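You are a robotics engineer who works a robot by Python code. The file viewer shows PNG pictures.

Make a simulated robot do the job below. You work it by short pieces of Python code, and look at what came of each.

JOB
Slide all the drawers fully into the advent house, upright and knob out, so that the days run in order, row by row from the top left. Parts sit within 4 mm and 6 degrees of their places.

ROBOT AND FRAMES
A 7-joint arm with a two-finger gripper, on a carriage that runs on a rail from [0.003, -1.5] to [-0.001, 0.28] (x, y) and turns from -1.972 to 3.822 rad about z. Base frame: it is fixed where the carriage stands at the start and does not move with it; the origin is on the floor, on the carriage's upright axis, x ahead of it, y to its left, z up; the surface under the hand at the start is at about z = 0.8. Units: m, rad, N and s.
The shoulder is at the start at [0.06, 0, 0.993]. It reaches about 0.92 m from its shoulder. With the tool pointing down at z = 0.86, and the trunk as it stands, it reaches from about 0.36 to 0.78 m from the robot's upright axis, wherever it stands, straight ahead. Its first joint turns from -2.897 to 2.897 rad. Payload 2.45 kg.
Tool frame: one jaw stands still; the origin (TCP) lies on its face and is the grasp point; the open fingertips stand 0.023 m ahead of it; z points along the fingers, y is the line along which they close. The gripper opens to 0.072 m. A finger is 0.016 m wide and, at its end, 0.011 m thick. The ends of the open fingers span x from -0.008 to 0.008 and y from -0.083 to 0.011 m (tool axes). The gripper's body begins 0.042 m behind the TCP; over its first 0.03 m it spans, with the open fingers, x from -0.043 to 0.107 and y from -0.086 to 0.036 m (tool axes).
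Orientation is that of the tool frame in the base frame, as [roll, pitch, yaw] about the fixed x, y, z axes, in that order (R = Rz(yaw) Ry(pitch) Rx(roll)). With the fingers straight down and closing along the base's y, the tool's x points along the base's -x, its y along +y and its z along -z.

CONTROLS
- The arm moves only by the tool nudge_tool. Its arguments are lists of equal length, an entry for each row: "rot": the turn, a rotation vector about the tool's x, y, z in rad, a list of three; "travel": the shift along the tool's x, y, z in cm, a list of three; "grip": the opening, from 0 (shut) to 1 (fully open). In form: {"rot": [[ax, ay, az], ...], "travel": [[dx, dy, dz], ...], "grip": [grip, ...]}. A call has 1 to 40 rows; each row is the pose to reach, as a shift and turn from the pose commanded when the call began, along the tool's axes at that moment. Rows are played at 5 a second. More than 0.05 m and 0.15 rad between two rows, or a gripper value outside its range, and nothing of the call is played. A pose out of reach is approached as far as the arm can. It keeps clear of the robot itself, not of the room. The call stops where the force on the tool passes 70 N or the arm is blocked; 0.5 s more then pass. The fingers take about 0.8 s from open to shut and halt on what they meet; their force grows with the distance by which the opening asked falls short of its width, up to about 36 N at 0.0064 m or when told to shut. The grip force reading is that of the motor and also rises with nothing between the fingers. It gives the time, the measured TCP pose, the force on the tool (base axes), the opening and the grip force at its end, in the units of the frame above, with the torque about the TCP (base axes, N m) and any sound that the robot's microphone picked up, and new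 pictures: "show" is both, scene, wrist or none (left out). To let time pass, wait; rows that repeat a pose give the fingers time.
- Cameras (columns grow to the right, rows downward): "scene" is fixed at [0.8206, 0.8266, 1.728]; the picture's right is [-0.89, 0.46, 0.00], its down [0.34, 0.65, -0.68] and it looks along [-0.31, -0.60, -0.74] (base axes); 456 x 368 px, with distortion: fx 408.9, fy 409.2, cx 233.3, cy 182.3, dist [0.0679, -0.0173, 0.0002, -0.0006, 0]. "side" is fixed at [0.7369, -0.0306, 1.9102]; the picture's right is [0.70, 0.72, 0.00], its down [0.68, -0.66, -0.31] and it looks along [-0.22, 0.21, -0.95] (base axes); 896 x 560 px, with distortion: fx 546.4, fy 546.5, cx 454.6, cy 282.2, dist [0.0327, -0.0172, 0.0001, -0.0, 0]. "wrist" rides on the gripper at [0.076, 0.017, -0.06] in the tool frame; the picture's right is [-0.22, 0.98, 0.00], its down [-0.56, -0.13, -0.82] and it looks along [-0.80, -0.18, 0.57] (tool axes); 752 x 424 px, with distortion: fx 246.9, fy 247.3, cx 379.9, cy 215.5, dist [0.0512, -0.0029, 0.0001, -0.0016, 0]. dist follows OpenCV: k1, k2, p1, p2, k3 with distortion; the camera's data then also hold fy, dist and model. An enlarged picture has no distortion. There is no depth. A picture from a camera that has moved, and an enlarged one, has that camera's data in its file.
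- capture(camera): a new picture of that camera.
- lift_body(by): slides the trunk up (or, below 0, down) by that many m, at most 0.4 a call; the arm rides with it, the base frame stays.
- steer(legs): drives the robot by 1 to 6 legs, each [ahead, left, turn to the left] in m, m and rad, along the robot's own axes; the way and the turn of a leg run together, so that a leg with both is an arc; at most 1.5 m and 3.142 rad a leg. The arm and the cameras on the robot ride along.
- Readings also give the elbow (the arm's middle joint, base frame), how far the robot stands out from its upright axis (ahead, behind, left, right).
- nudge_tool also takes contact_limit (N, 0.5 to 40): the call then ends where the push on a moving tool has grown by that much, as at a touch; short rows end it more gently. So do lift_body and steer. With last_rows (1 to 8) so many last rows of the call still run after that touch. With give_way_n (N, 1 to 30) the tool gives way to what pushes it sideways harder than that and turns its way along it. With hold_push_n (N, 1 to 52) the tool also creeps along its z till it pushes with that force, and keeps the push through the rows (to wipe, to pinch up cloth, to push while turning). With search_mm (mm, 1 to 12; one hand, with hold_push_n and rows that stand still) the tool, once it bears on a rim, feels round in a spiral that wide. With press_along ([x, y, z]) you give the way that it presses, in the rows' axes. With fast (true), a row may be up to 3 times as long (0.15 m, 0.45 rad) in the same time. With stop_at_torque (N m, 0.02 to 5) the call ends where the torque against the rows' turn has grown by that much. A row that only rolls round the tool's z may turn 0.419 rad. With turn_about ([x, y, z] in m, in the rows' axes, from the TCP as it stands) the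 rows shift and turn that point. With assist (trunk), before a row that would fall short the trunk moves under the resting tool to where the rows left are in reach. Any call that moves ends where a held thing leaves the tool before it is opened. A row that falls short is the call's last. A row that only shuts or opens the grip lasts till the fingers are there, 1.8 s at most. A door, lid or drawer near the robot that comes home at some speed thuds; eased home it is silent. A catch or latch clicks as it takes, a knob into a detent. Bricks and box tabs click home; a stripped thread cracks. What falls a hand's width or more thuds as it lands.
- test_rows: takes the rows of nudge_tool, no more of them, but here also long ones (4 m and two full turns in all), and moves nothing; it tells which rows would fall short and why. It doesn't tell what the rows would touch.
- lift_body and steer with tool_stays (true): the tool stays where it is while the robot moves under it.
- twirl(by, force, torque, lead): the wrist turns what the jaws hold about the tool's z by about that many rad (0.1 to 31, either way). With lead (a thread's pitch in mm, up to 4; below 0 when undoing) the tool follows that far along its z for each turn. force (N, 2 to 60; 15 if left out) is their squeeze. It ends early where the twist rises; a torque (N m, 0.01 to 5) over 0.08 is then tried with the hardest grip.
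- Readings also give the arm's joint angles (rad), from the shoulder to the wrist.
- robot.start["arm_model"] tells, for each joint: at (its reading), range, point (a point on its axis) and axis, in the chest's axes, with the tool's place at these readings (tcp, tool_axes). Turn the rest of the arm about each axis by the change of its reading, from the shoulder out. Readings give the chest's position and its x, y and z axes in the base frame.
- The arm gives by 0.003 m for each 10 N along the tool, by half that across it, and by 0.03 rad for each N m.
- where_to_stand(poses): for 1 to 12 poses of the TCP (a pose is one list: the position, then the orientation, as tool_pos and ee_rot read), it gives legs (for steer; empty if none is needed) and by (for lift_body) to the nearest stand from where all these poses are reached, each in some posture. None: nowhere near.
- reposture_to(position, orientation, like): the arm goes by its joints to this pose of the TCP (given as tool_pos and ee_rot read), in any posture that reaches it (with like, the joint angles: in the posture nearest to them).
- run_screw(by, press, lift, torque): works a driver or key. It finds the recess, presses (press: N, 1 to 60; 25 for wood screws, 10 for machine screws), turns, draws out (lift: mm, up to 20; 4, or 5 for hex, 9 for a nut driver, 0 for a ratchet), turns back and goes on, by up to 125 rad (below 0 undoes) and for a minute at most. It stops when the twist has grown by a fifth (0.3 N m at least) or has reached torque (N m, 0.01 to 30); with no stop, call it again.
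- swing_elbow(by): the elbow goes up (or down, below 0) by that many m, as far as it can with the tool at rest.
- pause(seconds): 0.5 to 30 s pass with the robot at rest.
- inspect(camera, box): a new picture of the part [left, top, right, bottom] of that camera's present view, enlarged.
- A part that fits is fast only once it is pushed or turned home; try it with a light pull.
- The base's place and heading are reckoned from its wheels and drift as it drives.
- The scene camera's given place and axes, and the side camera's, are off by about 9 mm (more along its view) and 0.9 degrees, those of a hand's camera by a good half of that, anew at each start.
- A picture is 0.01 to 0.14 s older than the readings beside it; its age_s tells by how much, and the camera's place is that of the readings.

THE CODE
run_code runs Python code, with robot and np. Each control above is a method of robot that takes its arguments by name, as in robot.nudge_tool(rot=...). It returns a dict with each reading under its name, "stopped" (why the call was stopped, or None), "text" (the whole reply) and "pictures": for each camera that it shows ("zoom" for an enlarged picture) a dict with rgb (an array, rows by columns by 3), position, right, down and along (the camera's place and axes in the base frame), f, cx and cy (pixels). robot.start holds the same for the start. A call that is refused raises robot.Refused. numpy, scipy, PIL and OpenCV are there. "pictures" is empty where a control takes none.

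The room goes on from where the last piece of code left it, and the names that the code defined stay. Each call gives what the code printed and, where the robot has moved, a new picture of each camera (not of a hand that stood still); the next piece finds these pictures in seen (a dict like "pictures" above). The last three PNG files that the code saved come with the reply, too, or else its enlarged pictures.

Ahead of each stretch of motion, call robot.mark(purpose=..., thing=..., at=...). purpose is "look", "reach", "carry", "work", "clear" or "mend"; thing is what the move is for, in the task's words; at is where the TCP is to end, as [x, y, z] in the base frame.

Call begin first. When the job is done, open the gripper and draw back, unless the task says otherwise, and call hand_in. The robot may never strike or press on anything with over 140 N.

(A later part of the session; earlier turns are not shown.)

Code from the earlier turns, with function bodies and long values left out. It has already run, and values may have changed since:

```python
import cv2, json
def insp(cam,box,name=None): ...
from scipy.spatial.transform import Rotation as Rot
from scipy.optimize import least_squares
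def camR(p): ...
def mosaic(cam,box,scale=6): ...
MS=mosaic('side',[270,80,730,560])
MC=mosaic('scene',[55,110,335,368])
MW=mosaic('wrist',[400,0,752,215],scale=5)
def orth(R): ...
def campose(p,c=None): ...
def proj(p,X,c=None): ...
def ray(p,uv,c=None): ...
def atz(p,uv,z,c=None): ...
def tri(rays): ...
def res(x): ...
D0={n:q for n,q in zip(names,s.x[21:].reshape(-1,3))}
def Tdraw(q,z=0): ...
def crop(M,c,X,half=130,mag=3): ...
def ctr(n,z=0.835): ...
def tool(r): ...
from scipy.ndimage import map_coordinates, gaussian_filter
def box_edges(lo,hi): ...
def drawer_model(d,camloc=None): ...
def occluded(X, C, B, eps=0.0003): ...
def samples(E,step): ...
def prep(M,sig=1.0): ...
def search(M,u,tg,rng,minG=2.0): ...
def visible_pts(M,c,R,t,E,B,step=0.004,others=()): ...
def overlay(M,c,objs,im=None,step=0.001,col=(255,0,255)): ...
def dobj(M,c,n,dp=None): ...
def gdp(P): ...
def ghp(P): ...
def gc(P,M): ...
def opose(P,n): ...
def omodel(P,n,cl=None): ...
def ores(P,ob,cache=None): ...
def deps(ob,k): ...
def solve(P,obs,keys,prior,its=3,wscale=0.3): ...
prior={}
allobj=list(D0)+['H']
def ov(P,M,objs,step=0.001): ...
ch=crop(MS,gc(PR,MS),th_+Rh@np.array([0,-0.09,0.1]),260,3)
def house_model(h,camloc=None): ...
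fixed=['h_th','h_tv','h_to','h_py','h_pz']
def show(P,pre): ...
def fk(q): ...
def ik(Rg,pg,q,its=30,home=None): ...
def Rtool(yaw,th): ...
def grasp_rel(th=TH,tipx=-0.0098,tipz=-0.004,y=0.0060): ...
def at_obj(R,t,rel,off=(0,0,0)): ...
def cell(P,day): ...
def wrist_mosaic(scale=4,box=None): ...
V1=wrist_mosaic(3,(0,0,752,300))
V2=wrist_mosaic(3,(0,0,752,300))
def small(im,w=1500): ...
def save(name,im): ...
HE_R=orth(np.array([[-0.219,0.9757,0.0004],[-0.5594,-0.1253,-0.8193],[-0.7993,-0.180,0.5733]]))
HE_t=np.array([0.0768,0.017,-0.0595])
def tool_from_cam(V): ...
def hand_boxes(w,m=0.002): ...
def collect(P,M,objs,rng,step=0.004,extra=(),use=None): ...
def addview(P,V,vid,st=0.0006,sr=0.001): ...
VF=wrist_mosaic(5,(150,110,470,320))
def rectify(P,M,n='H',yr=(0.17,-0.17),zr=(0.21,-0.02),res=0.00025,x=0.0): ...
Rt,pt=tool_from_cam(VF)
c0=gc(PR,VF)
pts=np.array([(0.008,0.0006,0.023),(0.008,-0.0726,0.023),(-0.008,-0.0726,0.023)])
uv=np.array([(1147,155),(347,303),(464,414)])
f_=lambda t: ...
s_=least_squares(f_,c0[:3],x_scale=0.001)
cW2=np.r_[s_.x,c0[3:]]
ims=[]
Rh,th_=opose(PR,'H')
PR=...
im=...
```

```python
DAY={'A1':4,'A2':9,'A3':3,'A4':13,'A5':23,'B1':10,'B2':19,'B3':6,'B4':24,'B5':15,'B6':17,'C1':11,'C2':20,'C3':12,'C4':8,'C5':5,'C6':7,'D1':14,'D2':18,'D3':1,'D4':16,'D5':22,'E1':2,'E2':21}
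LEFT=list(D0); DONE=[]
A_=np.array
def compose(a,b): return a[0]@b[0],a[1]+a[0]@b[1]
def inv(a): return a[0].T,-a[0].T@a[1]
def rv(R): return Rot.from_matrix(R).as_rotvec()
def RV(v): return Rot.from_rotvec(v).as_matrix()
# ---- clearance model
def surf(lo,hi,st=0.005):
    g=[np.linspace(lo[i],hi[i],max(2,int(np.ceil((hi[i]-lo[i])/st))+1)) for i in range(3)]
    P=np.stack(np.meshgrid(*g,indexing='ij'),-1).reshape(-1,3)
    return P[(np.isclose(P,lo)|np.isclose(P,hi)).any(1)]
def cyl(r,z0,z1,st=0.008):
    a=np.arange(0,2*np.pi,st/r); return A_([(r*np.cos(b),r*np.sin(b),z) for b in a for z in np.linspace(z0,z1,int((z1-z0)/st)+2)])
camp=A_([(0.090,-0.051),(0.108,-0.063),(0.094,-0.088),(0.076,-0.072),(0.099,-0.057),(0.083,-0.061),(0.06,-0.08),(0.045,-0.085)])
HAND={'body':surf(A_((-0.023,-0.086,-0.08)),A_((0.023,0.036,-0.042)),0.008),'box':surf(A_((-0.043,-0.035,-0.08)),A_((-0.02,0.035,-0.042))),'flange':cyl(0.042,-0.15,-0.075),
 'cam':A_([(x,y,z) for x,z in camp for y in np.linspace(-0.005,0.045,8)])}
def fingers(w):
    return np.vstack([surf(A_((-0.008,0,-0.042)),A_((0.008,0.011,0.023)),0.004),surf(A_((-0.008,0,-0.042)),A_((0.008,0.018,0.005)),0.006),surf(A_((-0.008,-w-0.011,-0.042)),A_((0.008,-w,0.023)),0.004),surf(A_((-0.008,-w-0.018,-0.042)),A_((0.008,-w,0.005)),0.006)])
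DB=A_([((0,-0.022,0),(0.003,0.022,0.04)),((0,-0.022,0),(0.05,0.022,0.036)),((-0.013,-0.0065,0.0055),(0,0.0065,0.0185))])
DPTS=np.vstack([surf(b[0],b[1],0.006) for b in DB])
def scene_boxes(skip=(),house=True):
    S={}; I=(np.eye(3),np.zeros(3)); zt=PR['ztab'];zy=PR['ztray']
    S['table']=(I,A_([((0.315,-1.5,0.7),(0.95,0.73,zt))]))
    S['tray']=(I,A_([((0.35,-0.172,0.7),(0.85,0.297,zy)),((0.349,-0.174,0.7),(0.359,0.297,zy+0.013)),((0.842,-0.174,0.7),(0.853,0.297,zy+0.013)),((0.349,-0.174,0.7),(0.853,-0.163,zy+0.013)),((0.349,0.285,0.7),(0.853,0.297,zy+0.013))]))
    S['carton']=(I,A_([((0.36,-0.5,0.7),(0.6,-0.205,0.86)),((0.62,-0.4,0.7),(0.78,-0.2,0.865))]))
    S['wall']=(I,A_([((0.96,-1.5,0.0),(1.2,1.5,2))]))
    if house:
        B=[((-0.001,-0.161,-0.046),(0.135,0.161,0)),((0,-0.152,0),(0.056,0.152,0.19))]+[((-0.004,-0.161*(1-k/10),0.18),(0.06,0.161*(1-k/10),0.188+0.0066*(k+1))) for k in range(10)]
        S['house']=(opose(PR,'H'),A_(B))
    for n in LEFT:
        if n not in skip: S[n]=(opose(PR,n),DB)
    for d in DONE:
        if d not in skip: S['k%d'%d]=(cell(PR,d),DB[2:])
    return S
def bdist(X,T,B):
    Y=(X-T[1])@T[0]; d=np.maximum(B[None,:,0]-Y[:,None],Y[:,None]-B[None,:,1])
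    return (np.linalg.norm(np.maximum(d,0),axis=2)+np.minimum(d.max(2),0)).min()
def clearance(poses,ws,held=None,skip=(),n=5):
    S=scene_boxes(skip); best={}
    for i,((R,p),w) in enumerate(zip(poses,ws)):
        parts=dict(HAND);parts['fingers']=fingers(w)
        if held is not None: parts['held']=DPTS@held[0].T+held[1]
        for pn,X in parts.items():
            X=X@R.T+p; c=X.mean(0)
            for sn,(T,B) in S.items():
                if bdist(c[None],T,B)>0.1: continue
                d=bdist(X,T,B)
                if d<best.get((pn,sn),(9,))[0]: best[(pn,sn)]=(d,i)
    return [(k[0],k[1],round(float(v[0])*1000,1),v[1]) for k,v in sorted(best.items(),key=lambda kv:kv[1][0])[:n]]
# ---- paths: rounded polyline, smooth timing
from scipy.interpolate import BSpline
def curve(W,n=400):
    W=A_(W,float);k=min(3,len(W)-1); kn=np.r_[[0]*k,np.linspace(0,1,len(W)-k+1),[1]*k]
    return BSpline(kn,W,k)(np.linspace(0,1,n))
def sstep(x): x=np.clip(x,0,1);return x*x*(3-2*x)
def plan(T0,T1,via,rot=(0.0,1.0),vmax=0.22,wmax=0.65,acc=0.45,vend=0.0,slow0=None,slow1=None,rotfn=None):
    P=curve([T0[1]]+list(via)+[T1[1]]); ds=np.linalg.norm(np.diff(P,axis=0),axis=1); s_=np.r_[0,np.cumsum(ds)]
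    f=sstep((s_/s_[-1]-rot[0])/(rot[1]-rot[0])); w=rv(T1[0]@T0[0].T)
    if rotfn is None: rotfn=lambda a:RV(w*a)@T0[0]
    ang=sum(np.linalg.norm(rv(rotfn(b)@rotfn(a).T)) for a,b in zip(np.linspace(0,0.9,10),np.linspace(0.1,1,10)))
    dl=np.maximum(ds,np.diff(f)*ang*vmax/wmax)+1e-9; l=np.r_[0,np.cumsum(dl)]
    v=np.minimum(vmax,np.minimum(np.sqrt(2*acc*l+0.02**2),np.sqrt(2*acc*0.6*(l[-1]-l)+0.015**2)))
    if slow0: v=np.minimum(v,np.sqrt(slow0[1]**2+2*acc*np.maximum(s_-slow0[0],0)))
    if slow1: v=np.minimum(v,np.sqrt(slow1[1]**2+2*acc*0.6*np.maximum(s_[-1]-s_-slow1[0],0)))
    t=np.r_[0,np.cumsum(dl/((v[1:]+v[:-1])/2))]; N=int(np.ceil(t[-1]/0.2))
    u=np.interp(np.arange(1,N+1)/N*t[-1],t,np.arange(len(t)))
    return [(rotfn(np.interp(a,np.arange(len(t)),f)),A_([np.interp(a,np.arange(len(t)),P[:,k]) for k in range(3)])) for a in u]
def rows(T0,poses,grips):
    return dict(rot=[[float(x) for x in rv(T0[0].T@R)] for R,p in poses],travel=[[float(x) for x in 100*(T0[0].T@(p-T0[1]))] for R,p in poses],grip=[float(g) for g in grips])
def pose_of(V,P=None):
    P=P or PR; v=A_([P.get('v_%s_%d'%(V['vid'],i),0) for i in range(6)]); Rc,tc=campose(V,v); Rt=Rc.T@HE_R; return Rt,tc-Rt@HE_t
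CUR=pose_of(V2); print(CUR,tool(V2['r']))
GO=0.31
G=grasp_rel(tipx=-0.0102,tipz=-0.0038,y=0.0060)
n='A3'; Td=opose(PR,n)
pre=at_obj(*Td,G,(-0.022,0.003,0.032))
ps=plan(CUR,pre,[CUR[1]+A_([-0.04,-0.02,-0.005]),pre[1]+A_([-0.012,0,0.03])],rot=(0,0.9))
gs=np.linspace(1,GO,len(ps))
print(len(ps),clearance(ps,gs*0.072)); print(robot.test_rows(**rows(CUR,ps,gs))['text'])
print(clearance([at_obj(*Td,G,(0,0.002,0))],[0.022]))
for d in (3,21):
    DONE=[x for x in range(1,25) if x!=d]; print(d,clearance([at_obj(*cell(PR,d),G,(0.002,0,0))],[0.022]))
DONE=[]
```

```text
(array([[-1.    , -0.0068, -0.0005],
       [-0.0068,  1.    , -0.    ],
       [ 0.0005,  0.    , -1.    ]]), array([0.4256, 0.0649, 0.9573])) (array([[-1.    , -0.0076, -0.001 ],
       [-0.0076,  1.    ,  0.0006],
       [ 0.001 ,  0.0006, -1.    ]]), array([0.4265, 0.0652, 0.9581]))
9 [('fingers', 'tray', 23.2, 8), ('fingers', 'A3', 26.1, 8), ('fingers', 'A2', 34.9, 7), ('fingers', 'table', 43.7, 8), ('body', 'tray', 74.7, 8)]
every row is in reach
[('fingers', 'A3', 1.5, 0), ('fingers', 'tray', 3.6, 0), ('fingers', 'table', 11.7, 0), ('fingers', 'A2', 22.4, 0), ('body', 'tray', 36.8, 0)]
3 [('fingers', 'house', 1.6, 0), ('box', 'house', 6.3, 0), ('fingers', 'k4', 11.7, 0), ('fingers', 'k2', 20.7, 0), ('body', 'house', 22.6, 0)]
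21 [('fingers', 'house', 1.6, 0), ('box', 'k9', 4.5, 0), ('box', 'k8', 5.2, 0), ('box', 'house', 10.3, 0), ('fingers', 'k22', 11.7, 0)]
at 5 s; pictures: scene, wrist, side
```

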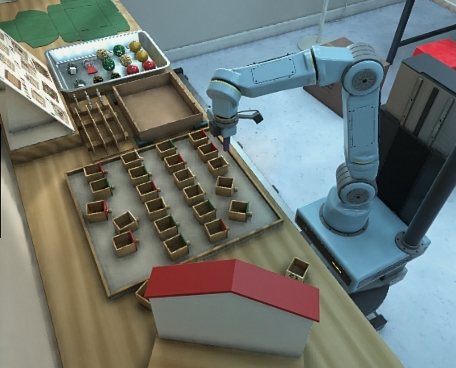

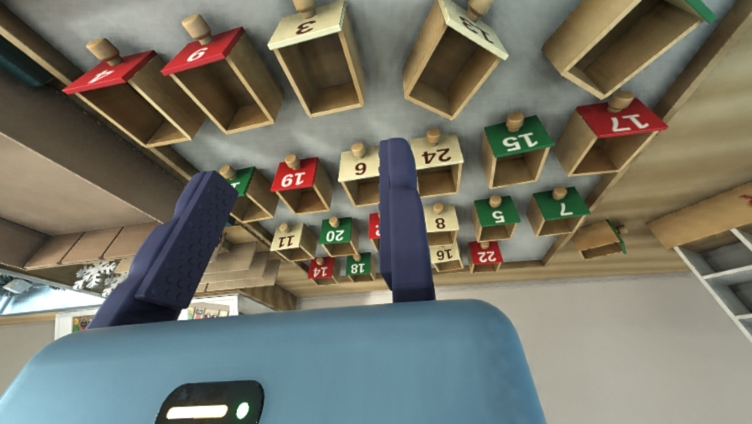

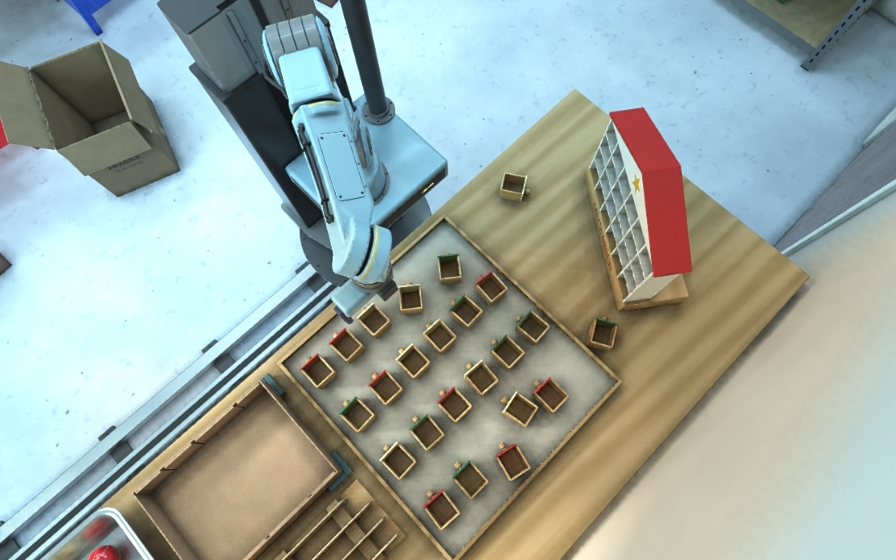

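```python
LOG=[]
def go(ps,gs,**kw):
    global CUR,LAST
    r=robot.nudge_tool(**rows(CUR,ps,gs),**kw); LAST=r
    T=tool(r); e=T[1]-ps[-1][1]; er=rv(T[0]@ps[-1][0].T)
    print('  n=%d t=%.1f stop=%s err=%s rot=%s F=%s w=%.4f gf=%.0f'%(len(ps),r['time_s'],r['stopped'],np.round(e*1000,1),np.round(er*1000,1),r['wrist_force'],r['width'],r['gripper_force']), r.get('sound',''))
    CUR=ps[-1] if not r['stopped'] else T
    LOG.append((ps[-1],r)); return r
robot.mark(purpose='reach',thing='drawer 3',at=list(map(float,at_obj(*Td,G)[1])))
r=go(ps,gs); print(r['text'])
V3=wrist_mosaic(3,(0,0,752,300)); V3['r']=r; V3['w']=r['width']; addview(PR,V3,'3')
for rng in (9,6,4):
    obs=collect(PR,V3,allobj,rng); ks=['v_3_%d'%i for i in range(6)]
    PR,m,sdv=solve(PR,obs,ks,{},its=2)
print(m,[round(float(PR[k]),4) for k in ks])
T=pose_of(V3); print('vision - cmd',T[1]-CUR[1],rv(T[0]@CUR[0].T))
save('a.png',small(ov(PR,V3,allobj,0.002),1800)[::-1,::-1])
```

```text
n=9 t=7.2 stop=None err=[0.  1.3 0.2] rot=[ 0.4  2.9 -2.8] F=[0.3, -0.4, 0.2] w=0.0223 gf=0 
time_s: 7.2
tool_pos: [0.3579, 0.0336, 0.8685]
ee_rot: [3.141, 0.608, -3.126]
wrist_force: [0.3, -0.4, 0.2]
moment: [-0.01, 0.05, 0.0]
width: 0.0223
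gripper_force: 0.1
joint angles: [0.726, -0.037, -0.124, 2.32, 0.668, 0.707, -1.696]
elbow: [0.0738, 0.2346, 1.2014]
joints allow a turn about the tool's z of: [4.712, -1.222]
trunk travel left (down, up): [-0.276, 0.314]
robot x, y, heading: [-0.0022, 0.2514, 0.005]
stands out: [0.378, 0.228, 0.24, 1.961]
chest position: [-0.0007, 0.2515, 0.7927]
chest axes: [[1.0, 0.0069, 0.0], [-0.0069, 1.0, 0.0], [0.0, 0.0, 1.0]]
1.0847515741141696 [0.0013, 0.0005, 0.0002, 0.001, 0.0003, 0.0023]
vision - cmd [ 0.0002  0.0011 -0.0002] [-0.0038  0.0015 -0.0023]
at 7 s; pictures: scene, wrist, side, a.png
```

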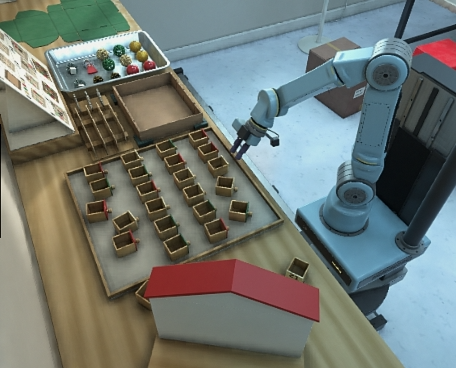

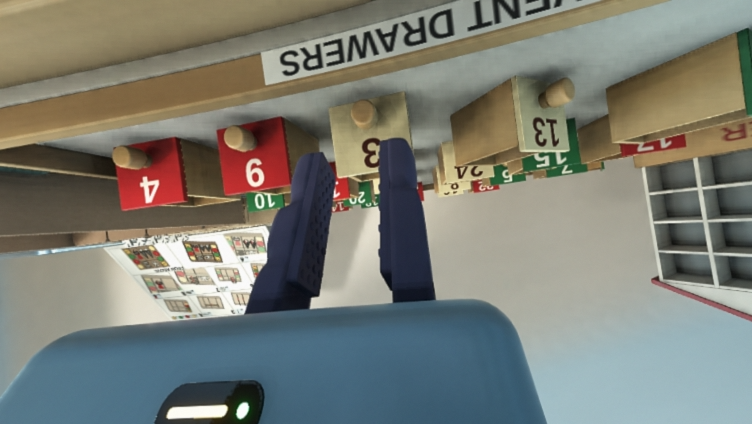

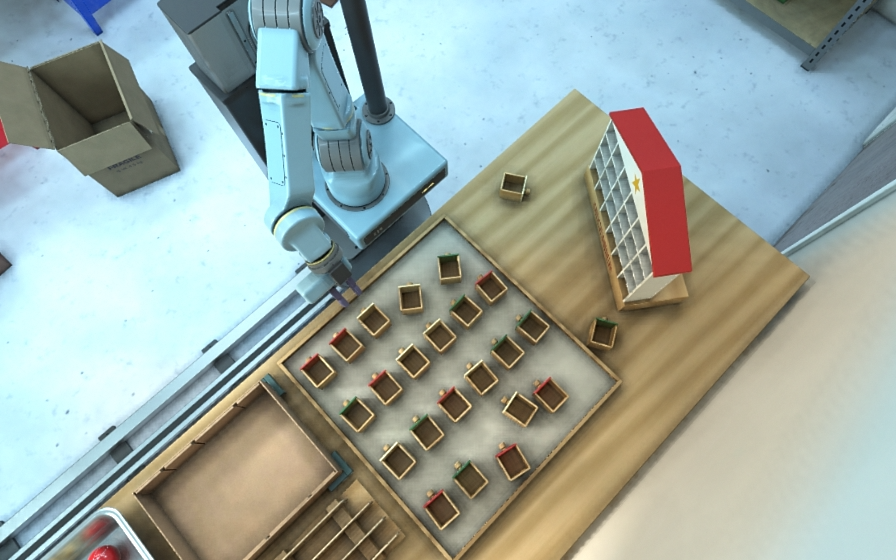

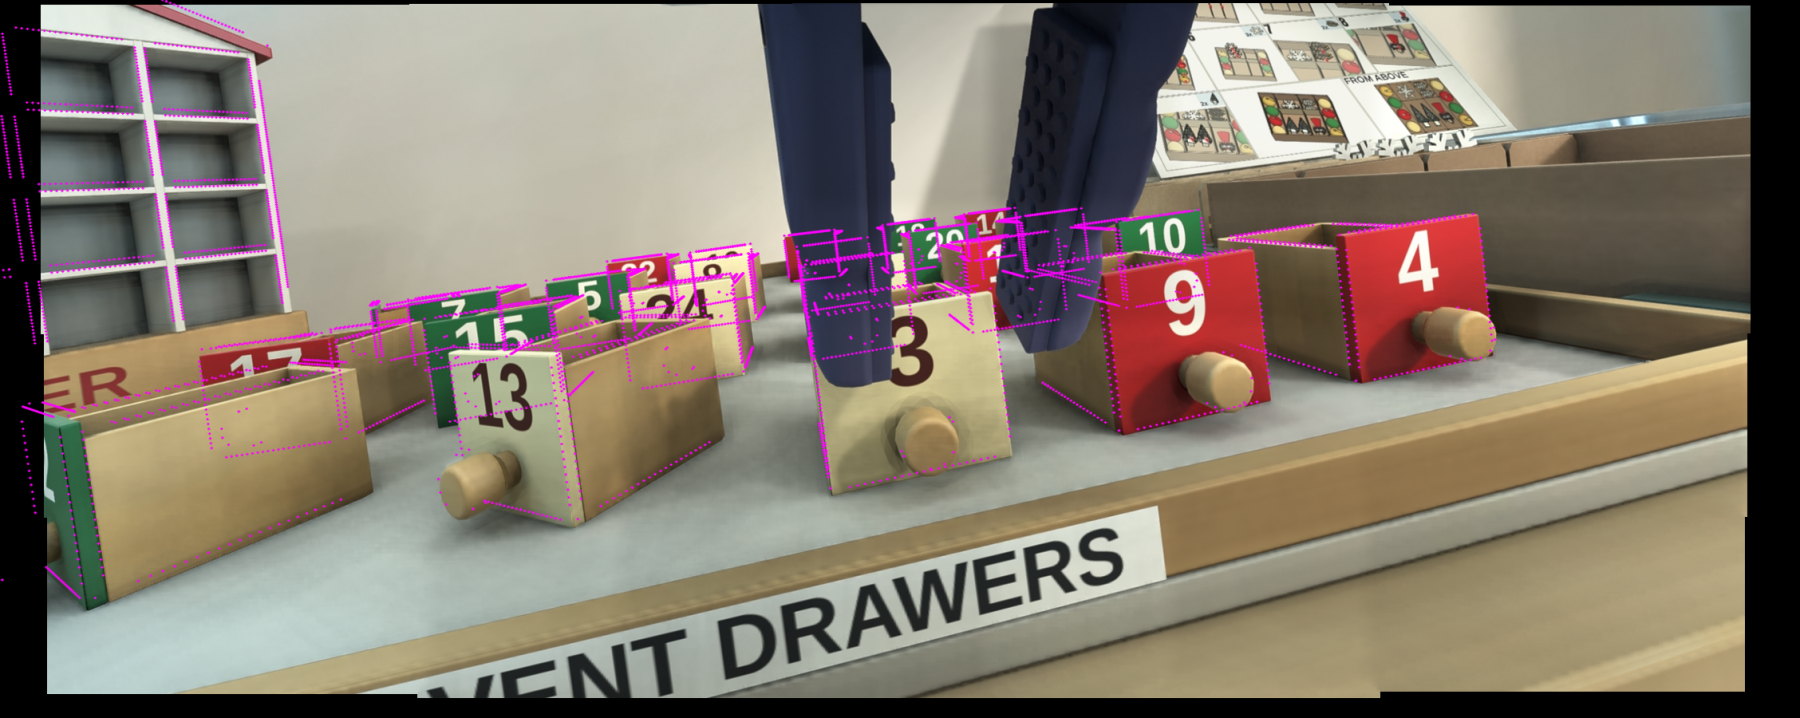

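```python
def search2(M,u,tg,pol,rng,minG=2.0):
    # pol: +1/-1 = brightness rises/falls along the normal, 0 = any
    G_=prep(M); n=np.stack([-tg[:,1],tg[:,0]],1)
    o=np.arange(-rng-1,rng+1.01,0.5); tt=A_([-2,-1,0,1,2.])
    P=u[:,None,None]+o[None,:,None,None]*n[:,None,None]+tt[None,None,:,None]*tg[:,None,None]
    pr=np.stack([map_coordinates(G_[...,k],[P[...,1],P[...,0]],order=1,mode='nearest') for k in range(3)],-1).mean(2)
    d=pr[:,2:]-pr[:,:-2]; g=np.where(pol[:,None]==0,np.linalg.norm(d,axis=2),np.maximum(d.sum(2)/1.73*pol[:,None],0)); oo=o[1:-1]
    pk=(g[:,1:-1]>=g[:,:-2])&(g[:,1:-1]>g[:,2:])
    sc_=np.where(pk,g[:,1:-1]*np.exp(-0.5*(oo[1:-1]/(0.8*rng))**2),0)
    j=sc_.argmax(1)+1; i=np.arange(len(u)); a,b,c=g[i,j-1],g[i,j],g[i,j+1]
    off=oo[j]+0.25*(a-c)/np.minimum(a-2*b+c,-1e-6); H,W=G_.shape[:2]
    ok=(sc_.max(1)>0)&(b>minG)&(u[:,0]>rng+3)&(u[:,0]<W-rng-3)&(u[:,1]>rng+3)&(u[:,1]<H-rng-3)&(pr.sum(2).min(1)>20)
    return u+off[:,None]*n,n,ok,b
def house_pts(step=0.005):
    X=[];Tg=[];In=[]
    for i in range(6):
        yc=(2.5-i)*0.05
        for j in range(4):
            z0=j*0.046
            for s_ in (-1,1):
                for z in np.arange(0.005,0.039,step): X.append((0,yc+s_*0.023,z0+z));Tg.append((0,0,1));In.append((0,-s_,0))
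            for y in np.arange(-0.018,0.0185,step):
                X.append((0,yc+y,z0+0.042));Tg.append((0,1,0));In.append((0,0,-1))
                if j>0: X.append((0,yc+y,z0));Tg.append((0,1,0));In.append((0,0,1))
    return A_(X,float),A_(Tg,float),A_(In,float)
HX=house_pts()
def drawer_pts(cl,step=0.002):
    E,B=drawer_model(gdp(PR),cl); ex=[]
    I,S=samples(E,step); X=E[I,0]+S[:,None]*(E[I,1]-E[I,0]); Tg=E[I,1]-E[I,0]; Tg/=np.linalg.norm(Tg,axis=1,keepdims=True)
    v=~occluded(X,cl,B); return X[v],Tg[v],np.zeros((v.sum(),3))
def measure(M,cam,T,pts,occ,rng):
    Rc,tc=cam; X=pts[0]@T[0].T+T[1]; v=(X-tc)@Rc[2]>0.02
    for R2,t2,B2 in occ: v&=~occluded((X-t2)@R2,R2.T@(tc-t2),B2)
    Xl=pts[0][v];X=X[v]; u=pj(M,cam,X); tg=pj(M,cam,X+1e-4*pts[1][v]@T[0].T)-u; ln=np.linalg.norm(tg,axis=1,keepdims=True); tg/=ln+1e-12
    di=pj(M,cam,X+1e-4*pts[2][v]@T[0].T)-u; pol=-np.sign(np.round(di[:,1]*tg[:,0]-di[:,0]*tg[:,1],9))
    if len(u)==0: return Xl,u,u,np.zeros(0)
    w,nn,ok,b=search2(M,u,tg,pol,rng)
    return Xl[ok],w[ok],nn[ok],np.clip(b[ok]/8,0.3,1)
def pj(M,cam,X):
    Y=(X-cam[1])@cam[0].T; return M['f']*Y[:,:2]/Y[:,2:]+A_([M['cx'],M['cy']])
def truecam(Tt):
    c=A_([PR['c_wrist%d'%i] for i in range(6)]); Rc=HE_R@Tt[0].T; tc=Tt[1]+Tt[0]@HE_t
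    return RV(c[3:])@Rc,tc+Rc.T@c[:3]
def pert(T,x,c=np.zeros(3)):  # shift and turn in the frame's own axes, about point c
    Q=RV(x[3:]); return T[0]@Q,T[1]+T[0]@(x[:3]+c-Q@c)
def gn(fun,sig,x,its=4,scale=0.8,ws=0.3):
    for it in range(its):
        r=fun(x); w=ws**2/(1+(r/scale)**2); J=A_([(fun(x+1e-6*e)-r)/1e-6 for e in np.eye(len(x))])
        Hh=(J*w)@J.T+np.diag(1/sig**2); x=x-np.linalg.solve(Hh,(J*w)@r+x/sig**2)
    r=fun(x); return x,np.median(np.abs(r)),len(r),np.sqrt(np.diag(np.linalg.inv(Hh)))
def occluders(Tt,w,held=None,skip=()):
    O=[Tt+(hand_boxes(w),)]
    big=DB.copy();big[:,0]-=0.001;big[:,1]+=0.001
    if held is not None: O.append(compose(Tt,held)+(big,))
    for n in LEFT:
        if n not in skip: O.append(opose(PR,n)+(big,))
    for d in DONE: O.append(cell(PR,d)+(big[2:],))
    return O
def fit_tool(M,T0,objs,held=None,rngs=(12,7,4,3),sig=A_([.002]*3+[.005]*3)):
    x=np.zeros(6)
    for rng in rngs:
        Tt=pert(T0,x);cam=truecam(Tt);L=[]
        for n in objs:
            T=opose(PR,n); pts=HX if n=='H' else drawer_pts(T[0].T@(cam[1]-T[1]))
            Xl,w,nn,wt=measure(M,cam,T,pts,occluders(Tt,M['w'],held,(n,)),rng); L.append((Xl@T[0].T+T[1],w,nn,wt))
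        X,w,nn,wt=[np.concatenate([l[k] for l in L]) for k in range(4)]
        x,m,N,sd_=gn(lambda x:((pj(M,truecam(pert(T0,x)),X)-w)*nn).sum(1)*wt,sig,x,scale=max(0.8,rng/4))
    return pert(T0,x),m,N,sd_
def fit_drawer(M,Tt,T0,skip=(),rngs=(12,7,4,3),sig=A_([.003]*3+[.05]*3),occ=None):
    x=np.zeros(6);cam=truecam(Tt);c=A_([-0.008,0,0.012])
    for rng in rngs:
        T=pert(T0,x,c); Xl,w,nn,wt=measure(M,cam,T,drawer_pts(T[0].T@(cam[1]-T[1]),0.001),occ if occ is not None else occluders(Tt,M['w'],None,skip),rng)
        def fun(x):
            T=pert(T0,x,c); return ((pj(M,cam,Xl@T[0].T+T[1])-w)*nn).sum(1)*wt
        x,m,N,sd_=gn(fun,sig,x,scale=max(0.8,rng/4))
    return pert(T0,x,c),m,N,sd_
def draw(M,Tt,objs,held=None,col=(255,0,255)):
    im=M['rgb'].copy();cam=truecam(Tt)
    for n in objs:
        T=opose(PR,n) if isinstance(n,str) else n
        pts=HX if (isinstance(n,str) and n=='H') else drawer_pts(T[0].T@(cam[1]-T[1]))
        X=pts[0]@T[0].T+T[1]; v=(X-cam[1])@cam[0][2]>0.02
        for R2,t2,B2 in (occluders(Tt,M['w'],held,(n,)) if isinstance(n,str) else [Tt+(hand_boxes(M['w']),)]): v&=~occluded((X-t2)@R2,R2.T@(cam[1]-t2),B2)
        for a in pj(M,cam,X[v]):
            if abs(a).max()<1e4: cv2.circle(im,(int(round(a[0]*8)),int(round(a[1]*8))),10,col,-1,cv2.LINE_AA,3)
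    return im
def dT(T,Tref): return np.round(1000*Tref[0].T@(T[1]-Tref[1]),1),np.round(1000*rv(Tref[0].T@T[0]),1)
def wT(T,Tref): return np.round(1000*(T[1]-Tref[1]),1),np.round(1000*rv(T[0]@Tref[0].T),1)
for objs in (['A1','A2','A3','A4','H'],['A1','A2','A3','A4'],['A3','H']):
    T,m,N,sd_=fit_tool(V3,CUR,objs); print(objs,wT(T,CUR),m,N,sd_)
T,m,N,sd_=fit_tool(V3,CUR,['A1','A2','A3','A4','H'])
print('cam data',wT(tool_from_cam(V3),CUR))
save('a.png',small(draw(V3,T,['A1','A2','A3','A4','H']),1800)[::-1,::-1])
```

```text
['A1', 'A2', 'A3', 'A4', 'H'] (array([0.2, 0.7, 0.8]), array([ 2. ,  1.4, -1.3])) 0.40320121859307634 950 [0.0001 0.0001 0.0001 0.0005 0.0009 0.0003]
['A1', 'A2', 'A3', 'A4'] (array([0.2, 0.7, 0.7]), array([ 1.9,  0.6, -1.6])) 0.4853219729578527 755 [0.0002 0.0001 0.0001 0.0009 0.0022 0.0008]
['A3', 'H'] (array([-0.2,  0.9,  0.8]), array([ 1.9,  1.3, -2. ])) 0.2760306512743417 316 [0.0003 0.0002 0.0004 0.0013 0.0016 0.0006]
cam data (array([-0.2, -0. , -0.9]), array([-1.4,  2.1, -2. ]))
at 7 s; pictures: a.png
```

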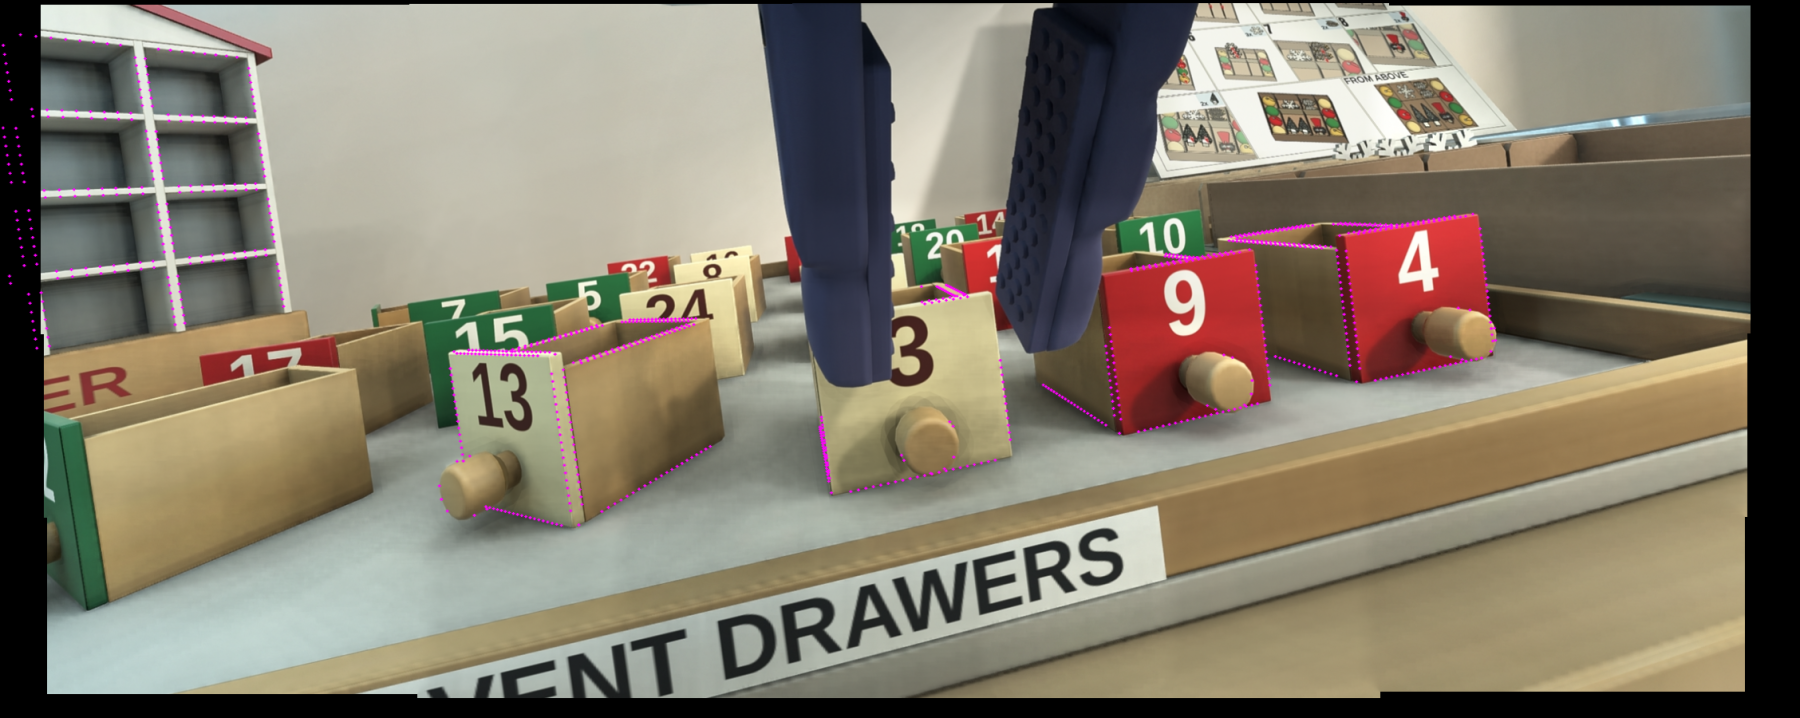

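```python
CUR=T
def descend(Td,T0):
    Tg=at_obj(*Td,G,(0,0.0008,0))
    ps=plan(T0,Tg,[at_obj(*Td,G,(-0.008,0.003,0.012))[1],at_obj(*Td,G,(-0.001,0.0028,0.001))[1]],vmax=0.08)
    return ps+[Tg],[GO]*len(ps)+[0]
ps,gs=descend(Td,CUR); print(len(ps),clearance(ps,[0.022]*len(ps)))
r=go(ps,gs); print(r['text'])
def look(scale=4,box=(200,30,600,260)):
    V=wrist_mosaic(scale,box); V['w']=LAST['width']; V['r']=LAST; return V
V=look(4,(60,30,752,300))
T,m,N,sd_=fit_tool(V,CUR,['A1','A2','A4','H'],held=compose(inv(CUR),Td)); print(wT(T,CUR),m,N)
Tdm,m,N,sd_=fit_drawer(V,T,Td,skip=('A3',)); print('drawer moved',dT(Tdm,Td),m,N,sd_)
HELD=compose(inv(T),Tdm); print('tool in drawer vs plan',wT(inv(HELD),G))
save('a.png',draw(V,T,['A1','A2','A4','H',Tdm])[::-1,::-1][250:1000,900:2300])
```

```text
5 [('fingers', 'A3', 0.3, 4), ('fingers', 'tray', 3.6, 3), ('fingers', 'table', 11.7, 3), ('fingers', 'A2', 21.4, 3), ('body', 'tray', 36.8, 3)]
  n=5 t=9.0 stop=None err=[-0.2  1.8 -1.7] rot=[ 0.4  2.9 -2.8] F=[0.5, 0.3, -1.6] w=0.0111 gf=36 
time_s: 9.0
tool_pos: [0.3797, 0.0323, 0.8346]
ee_rot: [3.141, 0.608, -3.126]
wrist_force: [0.5, 0.3, -1.6]
moment: [0.02, 0.03, 0.0]
width: 0.0111
gripper_force: 35.5
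joint angles: [0.702, 0.061, -0.105, 2.339, 0.855, 0.604, -1.813]
elbow: [0.1044, 0.2085, 1.1948]
joints allow a turn about the tool's z of: [4.887, -1.222]
trunk travel left (down, up): [-0.276, 0.314]
robot x, y, heading: [-0.0022, 0.2514, 0.005]
stands out: [0.4, 0.228, 0.24, 1.961]
chest position: [-0.0007, 0.2515, 0.7927]
chest axes: [[1.0, 0.0069, 0.0], [-0.0069, 1.0, 0.0], [0.0, 0.0, 1.0]]
(array([ 1.1,  0.8, -1.1]), array([ 2.6,  2.8, -0.9])) 0.5092456369479832 525
drawer moved (array([0.3, 0. , 1. ]), array([-13.2,  -3.3,   6.5])) 0.6193192973175112 32 [0.0029 0.0003 0.001  0.036  0.0492 0.028 ]
tool in drawer vs plan (array([ 0.9,  1.3, -1.9]), array([15.9,  6.1, -7.4]))
at 9 s; pictures: scene, wrist, side, a.png
```

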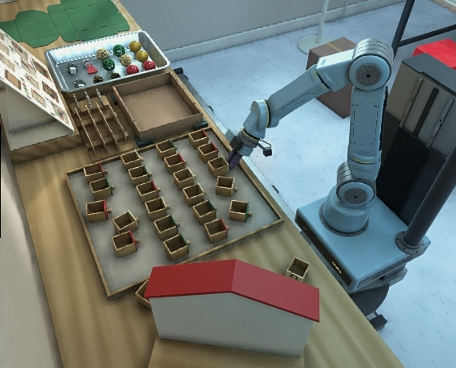

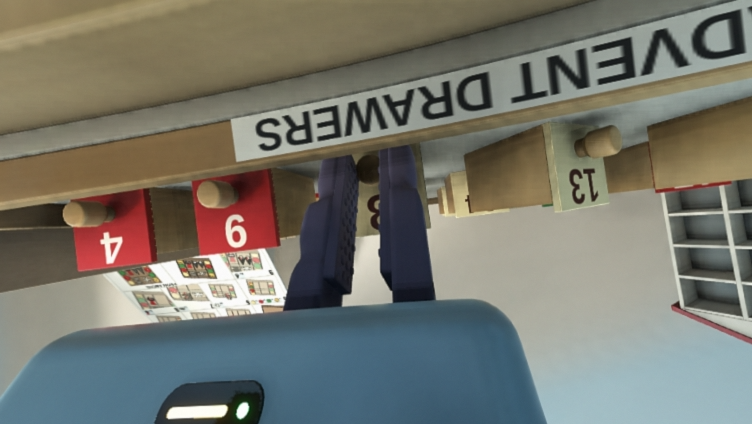

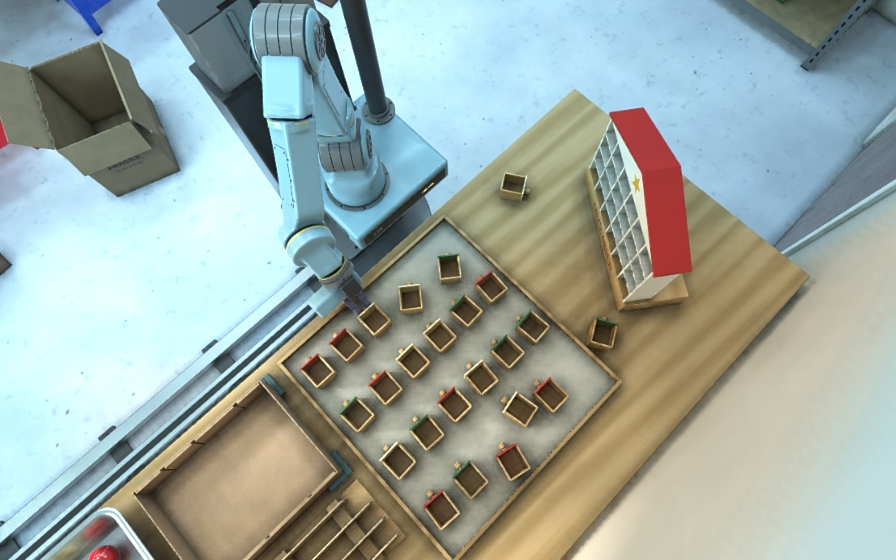

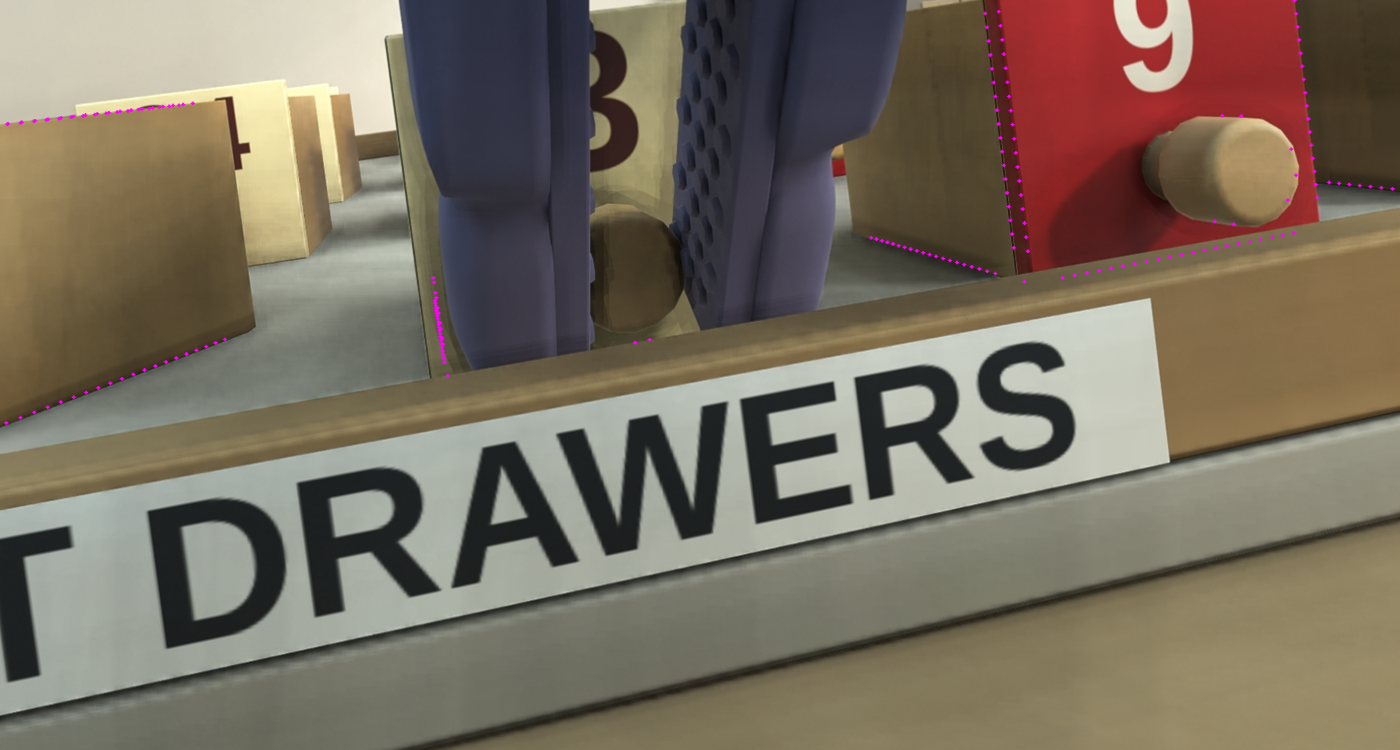

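```python
def zoom_at(cam,X,scale=6):
    P=robot.start['pictures'][cam];H,W=P['rgb'].shape[:2]
    c=A_([PR['c_%s%d'%(cam,i)] for i in range(6)]); Rc,tc=campose(P,c); Y=Rc@(X-tc); x,y=Y[:2]/Y[2]; r2=x*x+y*y; k=1+P['dist'][0]*r2+P['dist'][1]*r2*r2
    u,v=P['f']*x*k+P['cx'],P['f']*y*k+P['cy']; tw,th=W/scale,H/scale
    x0=min(max(u-tw/2,0),W-tw);y0=min(max(v-th/2,0),H-th)
    p=dict(robot.inspect(camera=cam,box=[float(x0),float(y0),float(x0+tw),float(y0+th)])['pictures']['zoom']); p['cam']=cam
    return p,(Rc,tc)
HOCC=lambda w,m=0.002:np.vstack([hand_boxes(w,m),A_([((-0.046,-0.038,-0.085),(-0.018,0.038,-0.04)),((-0.045,-0.045,-0.25),(0.045,0.045,-0.07))])])
def house_occ(): return opose(PR,'H')+(A_([((0,-0.152,0),(0.056,0.152,0.19))]+[((-0.004,-0.161*(1-k/10),0.185),(0.06,0.161*(1-k/10),0.188+0.0066*(k+1))) for k in range(10)]),)
def fit_multi(views,T0,rngs=(6,4,2.5,2.5),sig=A_([.003]*3+[.04]*3)):
    x=np.zeros(6);c=A_([-0.008,0,0.012])
    for rng in rngs:
        T=pert(T0,x,c); L=[(M,cam,wv)+measure(M,cam,T,drawer_pts(T[0].T@(cam[1]-T[1]),0.001),occ,rng*k) for M,cam,occ,k,wv in views]
        def fun(x):
            T=pert(T0,x,c); return np.concatenate([((pj(M,cam,Xl@T[0].T+T[1])-w)*nn).sum(1)*wt*wv for M,cam,wv,Xl,w,nn,wt in L if len(Xl)])
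        x,m,N,sd_=gn(fun,sig,x,scale=max(0.6,rng/4))
    return pert(T0,x,c),m,[len(l[3]) for l in L],sd_
def dots(M,cam,T,occ,im=None,pts=None):
    im=M['rgb'].copy() if im is None else im
    pts=pts or drawer_pts(T[0].T@(cam[1]-T[1]),0.002); X=pts[0]@T[0].T+T[1]; v=np.ones(len(X),bool)
    for R2,t2,B2 in occ: v&=~occluded((X-t2)@R2,R2.T@(cam[1]-t2),B2)
    for a in pj(M,cam,X[v]):
        if abs(a).max()<1e4: cv2.circle(im,(int(round(a[0]*8)),int(round(a[1]*8))),6,(255,0,255),-1,cv2.LINE_AA,3)
    return im
def cut(M,cam,X,im,h=150,mag=2):
    u=pj(M,cam,X[None])[0]; A=A_([[mag,0,-(u[0]-h)*mag],[0,mag,-(u[1]-h)*mag]],float); return cv2.warpAffine(im,A,(2*h*mag,2*h*mag),flags=cv2.INTER_CUBIC)
def held_fixed(Tt,Tg,skip=(),pic=True):
    X=Tg[1]+Tg[0]@A_([0.02,0,0.02]); views=[]
    occ=[Tt+(HOCC(LAST['width']),),house_occ()]+occluders(Tt,LAST['width'],None,skip)[1:]
    for cam in ('side','scene'):
        M,cm=zoom_at(cam,X); views.append((M,cm,occ,1,1))
    T,m,N,sd_=fit_multi(views,Tg)
    im=np.hstack([cut(M,cm,X,dots(M,cm,T,occ)) for M,cm,_,_,_ in views]) if pic else None
    return T,m,N,sd_,im
Tdm,m,N,sd_,im=held_fixed(T,Td,('A3',)); print('drawer moved',dT(Tdm,Td),m,N,sd_)
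HELD=compose(inv(T),Tdm); print('tool in drawer vs plan',wT(inv(HELD),G))
save('a.png',im)
```

```text
drawer moved (array([-0.2,  2.1,  0.5]), array([  1.7,  13.8, -17.3])) 0.18087601994821065 [434, 464] [0.0001 0.0002 0.0003 0.0052 0.0054 0.0044]
tool in drawer vs plan (array([ 0.9, -0.9, -1.9]), array([  1. , -11. ,  16.5]))
at 9 s; pictures: a.png
```

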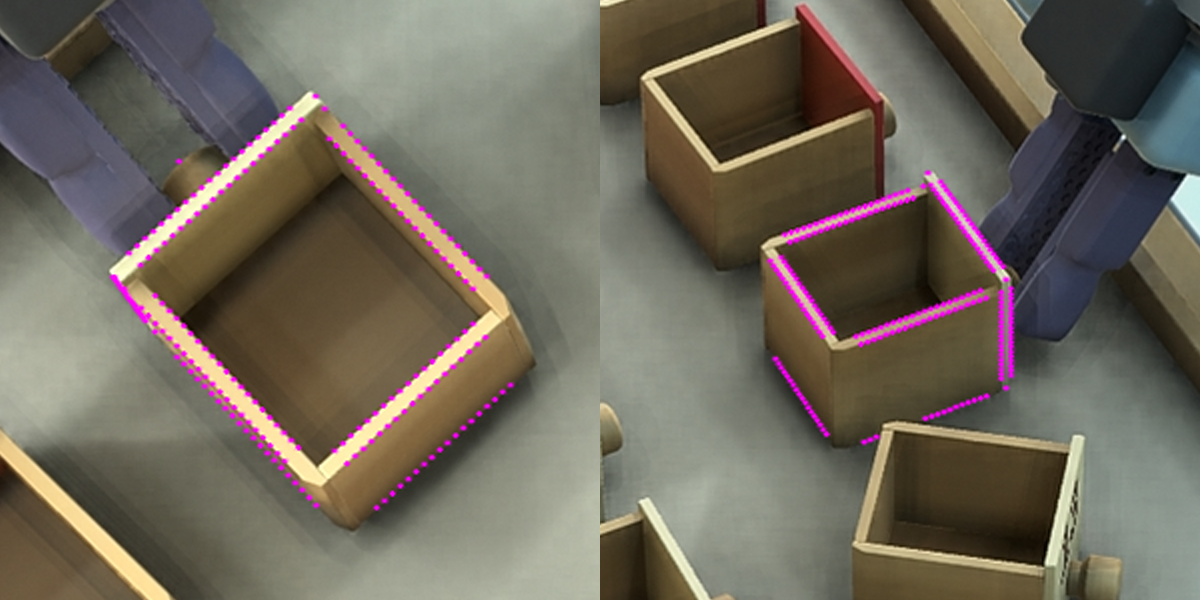

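```python
CUR=T
UP=A_([0,0,1.])
def cell_tool(day,held,x,z,y=0.0):
    R,t=cell(PR,day); return compose((R,t+R@A_([x,y,z])),inv(held))
XP=-0.064; ZP=0.0025
def carry_path(T0,day,held):
    T1=cell_tool(day,held,XP,ZP); n_=cell(PR,day)[0][:,0]
    zt=max(T1[1][2],0.915)
    a=T0[1]+UP*0.055; d=T1[1]-n_*0.045; d[2]=max(d[2],min(zt,d[2]+0.02))
    b=T0[1]+0.15*(d-T0[1]); b[2]=max(T0[1][2]+0.10,b[2]+0.04)
    c=T0[1]+0.75*(d-T0[1])-n_*0.02; c[2]=max(zt+0.005*(zt<0.92),c[2]) if zt<0.93 else c[2]+0.7*(zt-c[2])
    return plan(T0,T1,[a,b,c,d],rot=(0.13,0.92),slow0=(0.008,0.05))
ps=carry_path(CUR,3,HELD); gs=[0]*len(ps)
print(len(ps),clearance(ps[2:],[0.011]*len(ps),HELD,skip=('A3',)))
print(np.round(A_([p for R,p in ps]),3).T)
t_=robot.test_rows(**rows(CUR,ps,gs))['text']; print(t_)
if 'every row' in t_:
    robot.mark(purpose='carry',thing='drawer 3',at=list(map(float,cell_tool(3,HELD,0.001,0.0005)[1])))
    r=go(ps,gs); print(r['joint angles'],r['chest position'])
    LEFT.remove('A3')
    V=look(3,(0,0,752,300))
    T,m,N,sd_=fit_tool(V,CUR,['H'],held=HELD); print(wT(T,CUR),m,N,sd_)
    Tdm,m,N,sd_,im=held_fixed(T,compose(T,HELD)); print('drawer vs expected',dT(Tdm,compose(T,HELD)),'vs cell',dT(Tdm,cell(PR,3)),m,N,sd_)
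    save('a.png',small(draw(V,T,['H',compose(T,HELD)],HELD),1600)[::-1,::-1]); save('b.png',im)
```

```text
16 [('held', 'house', 10.6, 13), ('held', 'A4', 24.4, 0), ('fingers', 'A4', 50.1, 1), ('held', 'A2', 50.7, 0), ('fingers', 'A2', 57.6, 0)]
[[0.381 0.382 0.387 0.399 0.412 0.425 0.438 0.45  0.462 0.475 0.49  0.506 0.522 0.536 0.545 0.55 ]
 [0.031 0.034 0.048 0.079 0.115 0.152 0.186 0.218 0.25  0.284 0.322 0.36  0.394 0.418 0.433 0.439]
 [0.844 0.862 0.894 0.92  0.938 0.952 0.964 0.974 0.983 0.991 0.999 1.005 1.009 1.011 1.012 1.012]]
every row is in reach
  n=16 t=12.7 stop=None err=[-2.3 -0.7  1. ] rot=[-8.3  0.1 -1.2] F=[0.0, 0.6, 0.3] w=0.0111 gf=36 
[0.075, 0.201, 0.365, 1.576, 0.098, 1.077, -1.152] [-0.0006, 0.2515, 0.7927]
(array([-3.3,  0. ,  0. ]), array([-7.4,  0.9, -0.3])) 0.30539867265196363 531 [0.0002 0.0002 0.0001 0.0011 0.0017 0.0008]
drawer vs expected (array([ 0.2, -0.2, -0.4]), array([-3.8, -7.9, -3.4])) vs cell (array([-65.8,   2.4,   2. ]), array([-7.4, -1.4, -3.7])) 0.18095121399176017 [366, 145] [0.0002 0.0002 0.0003 0.0053 0.0088 0.0044]
at 13 s; pictures: scene, wrist, side, a.png, b.png
```

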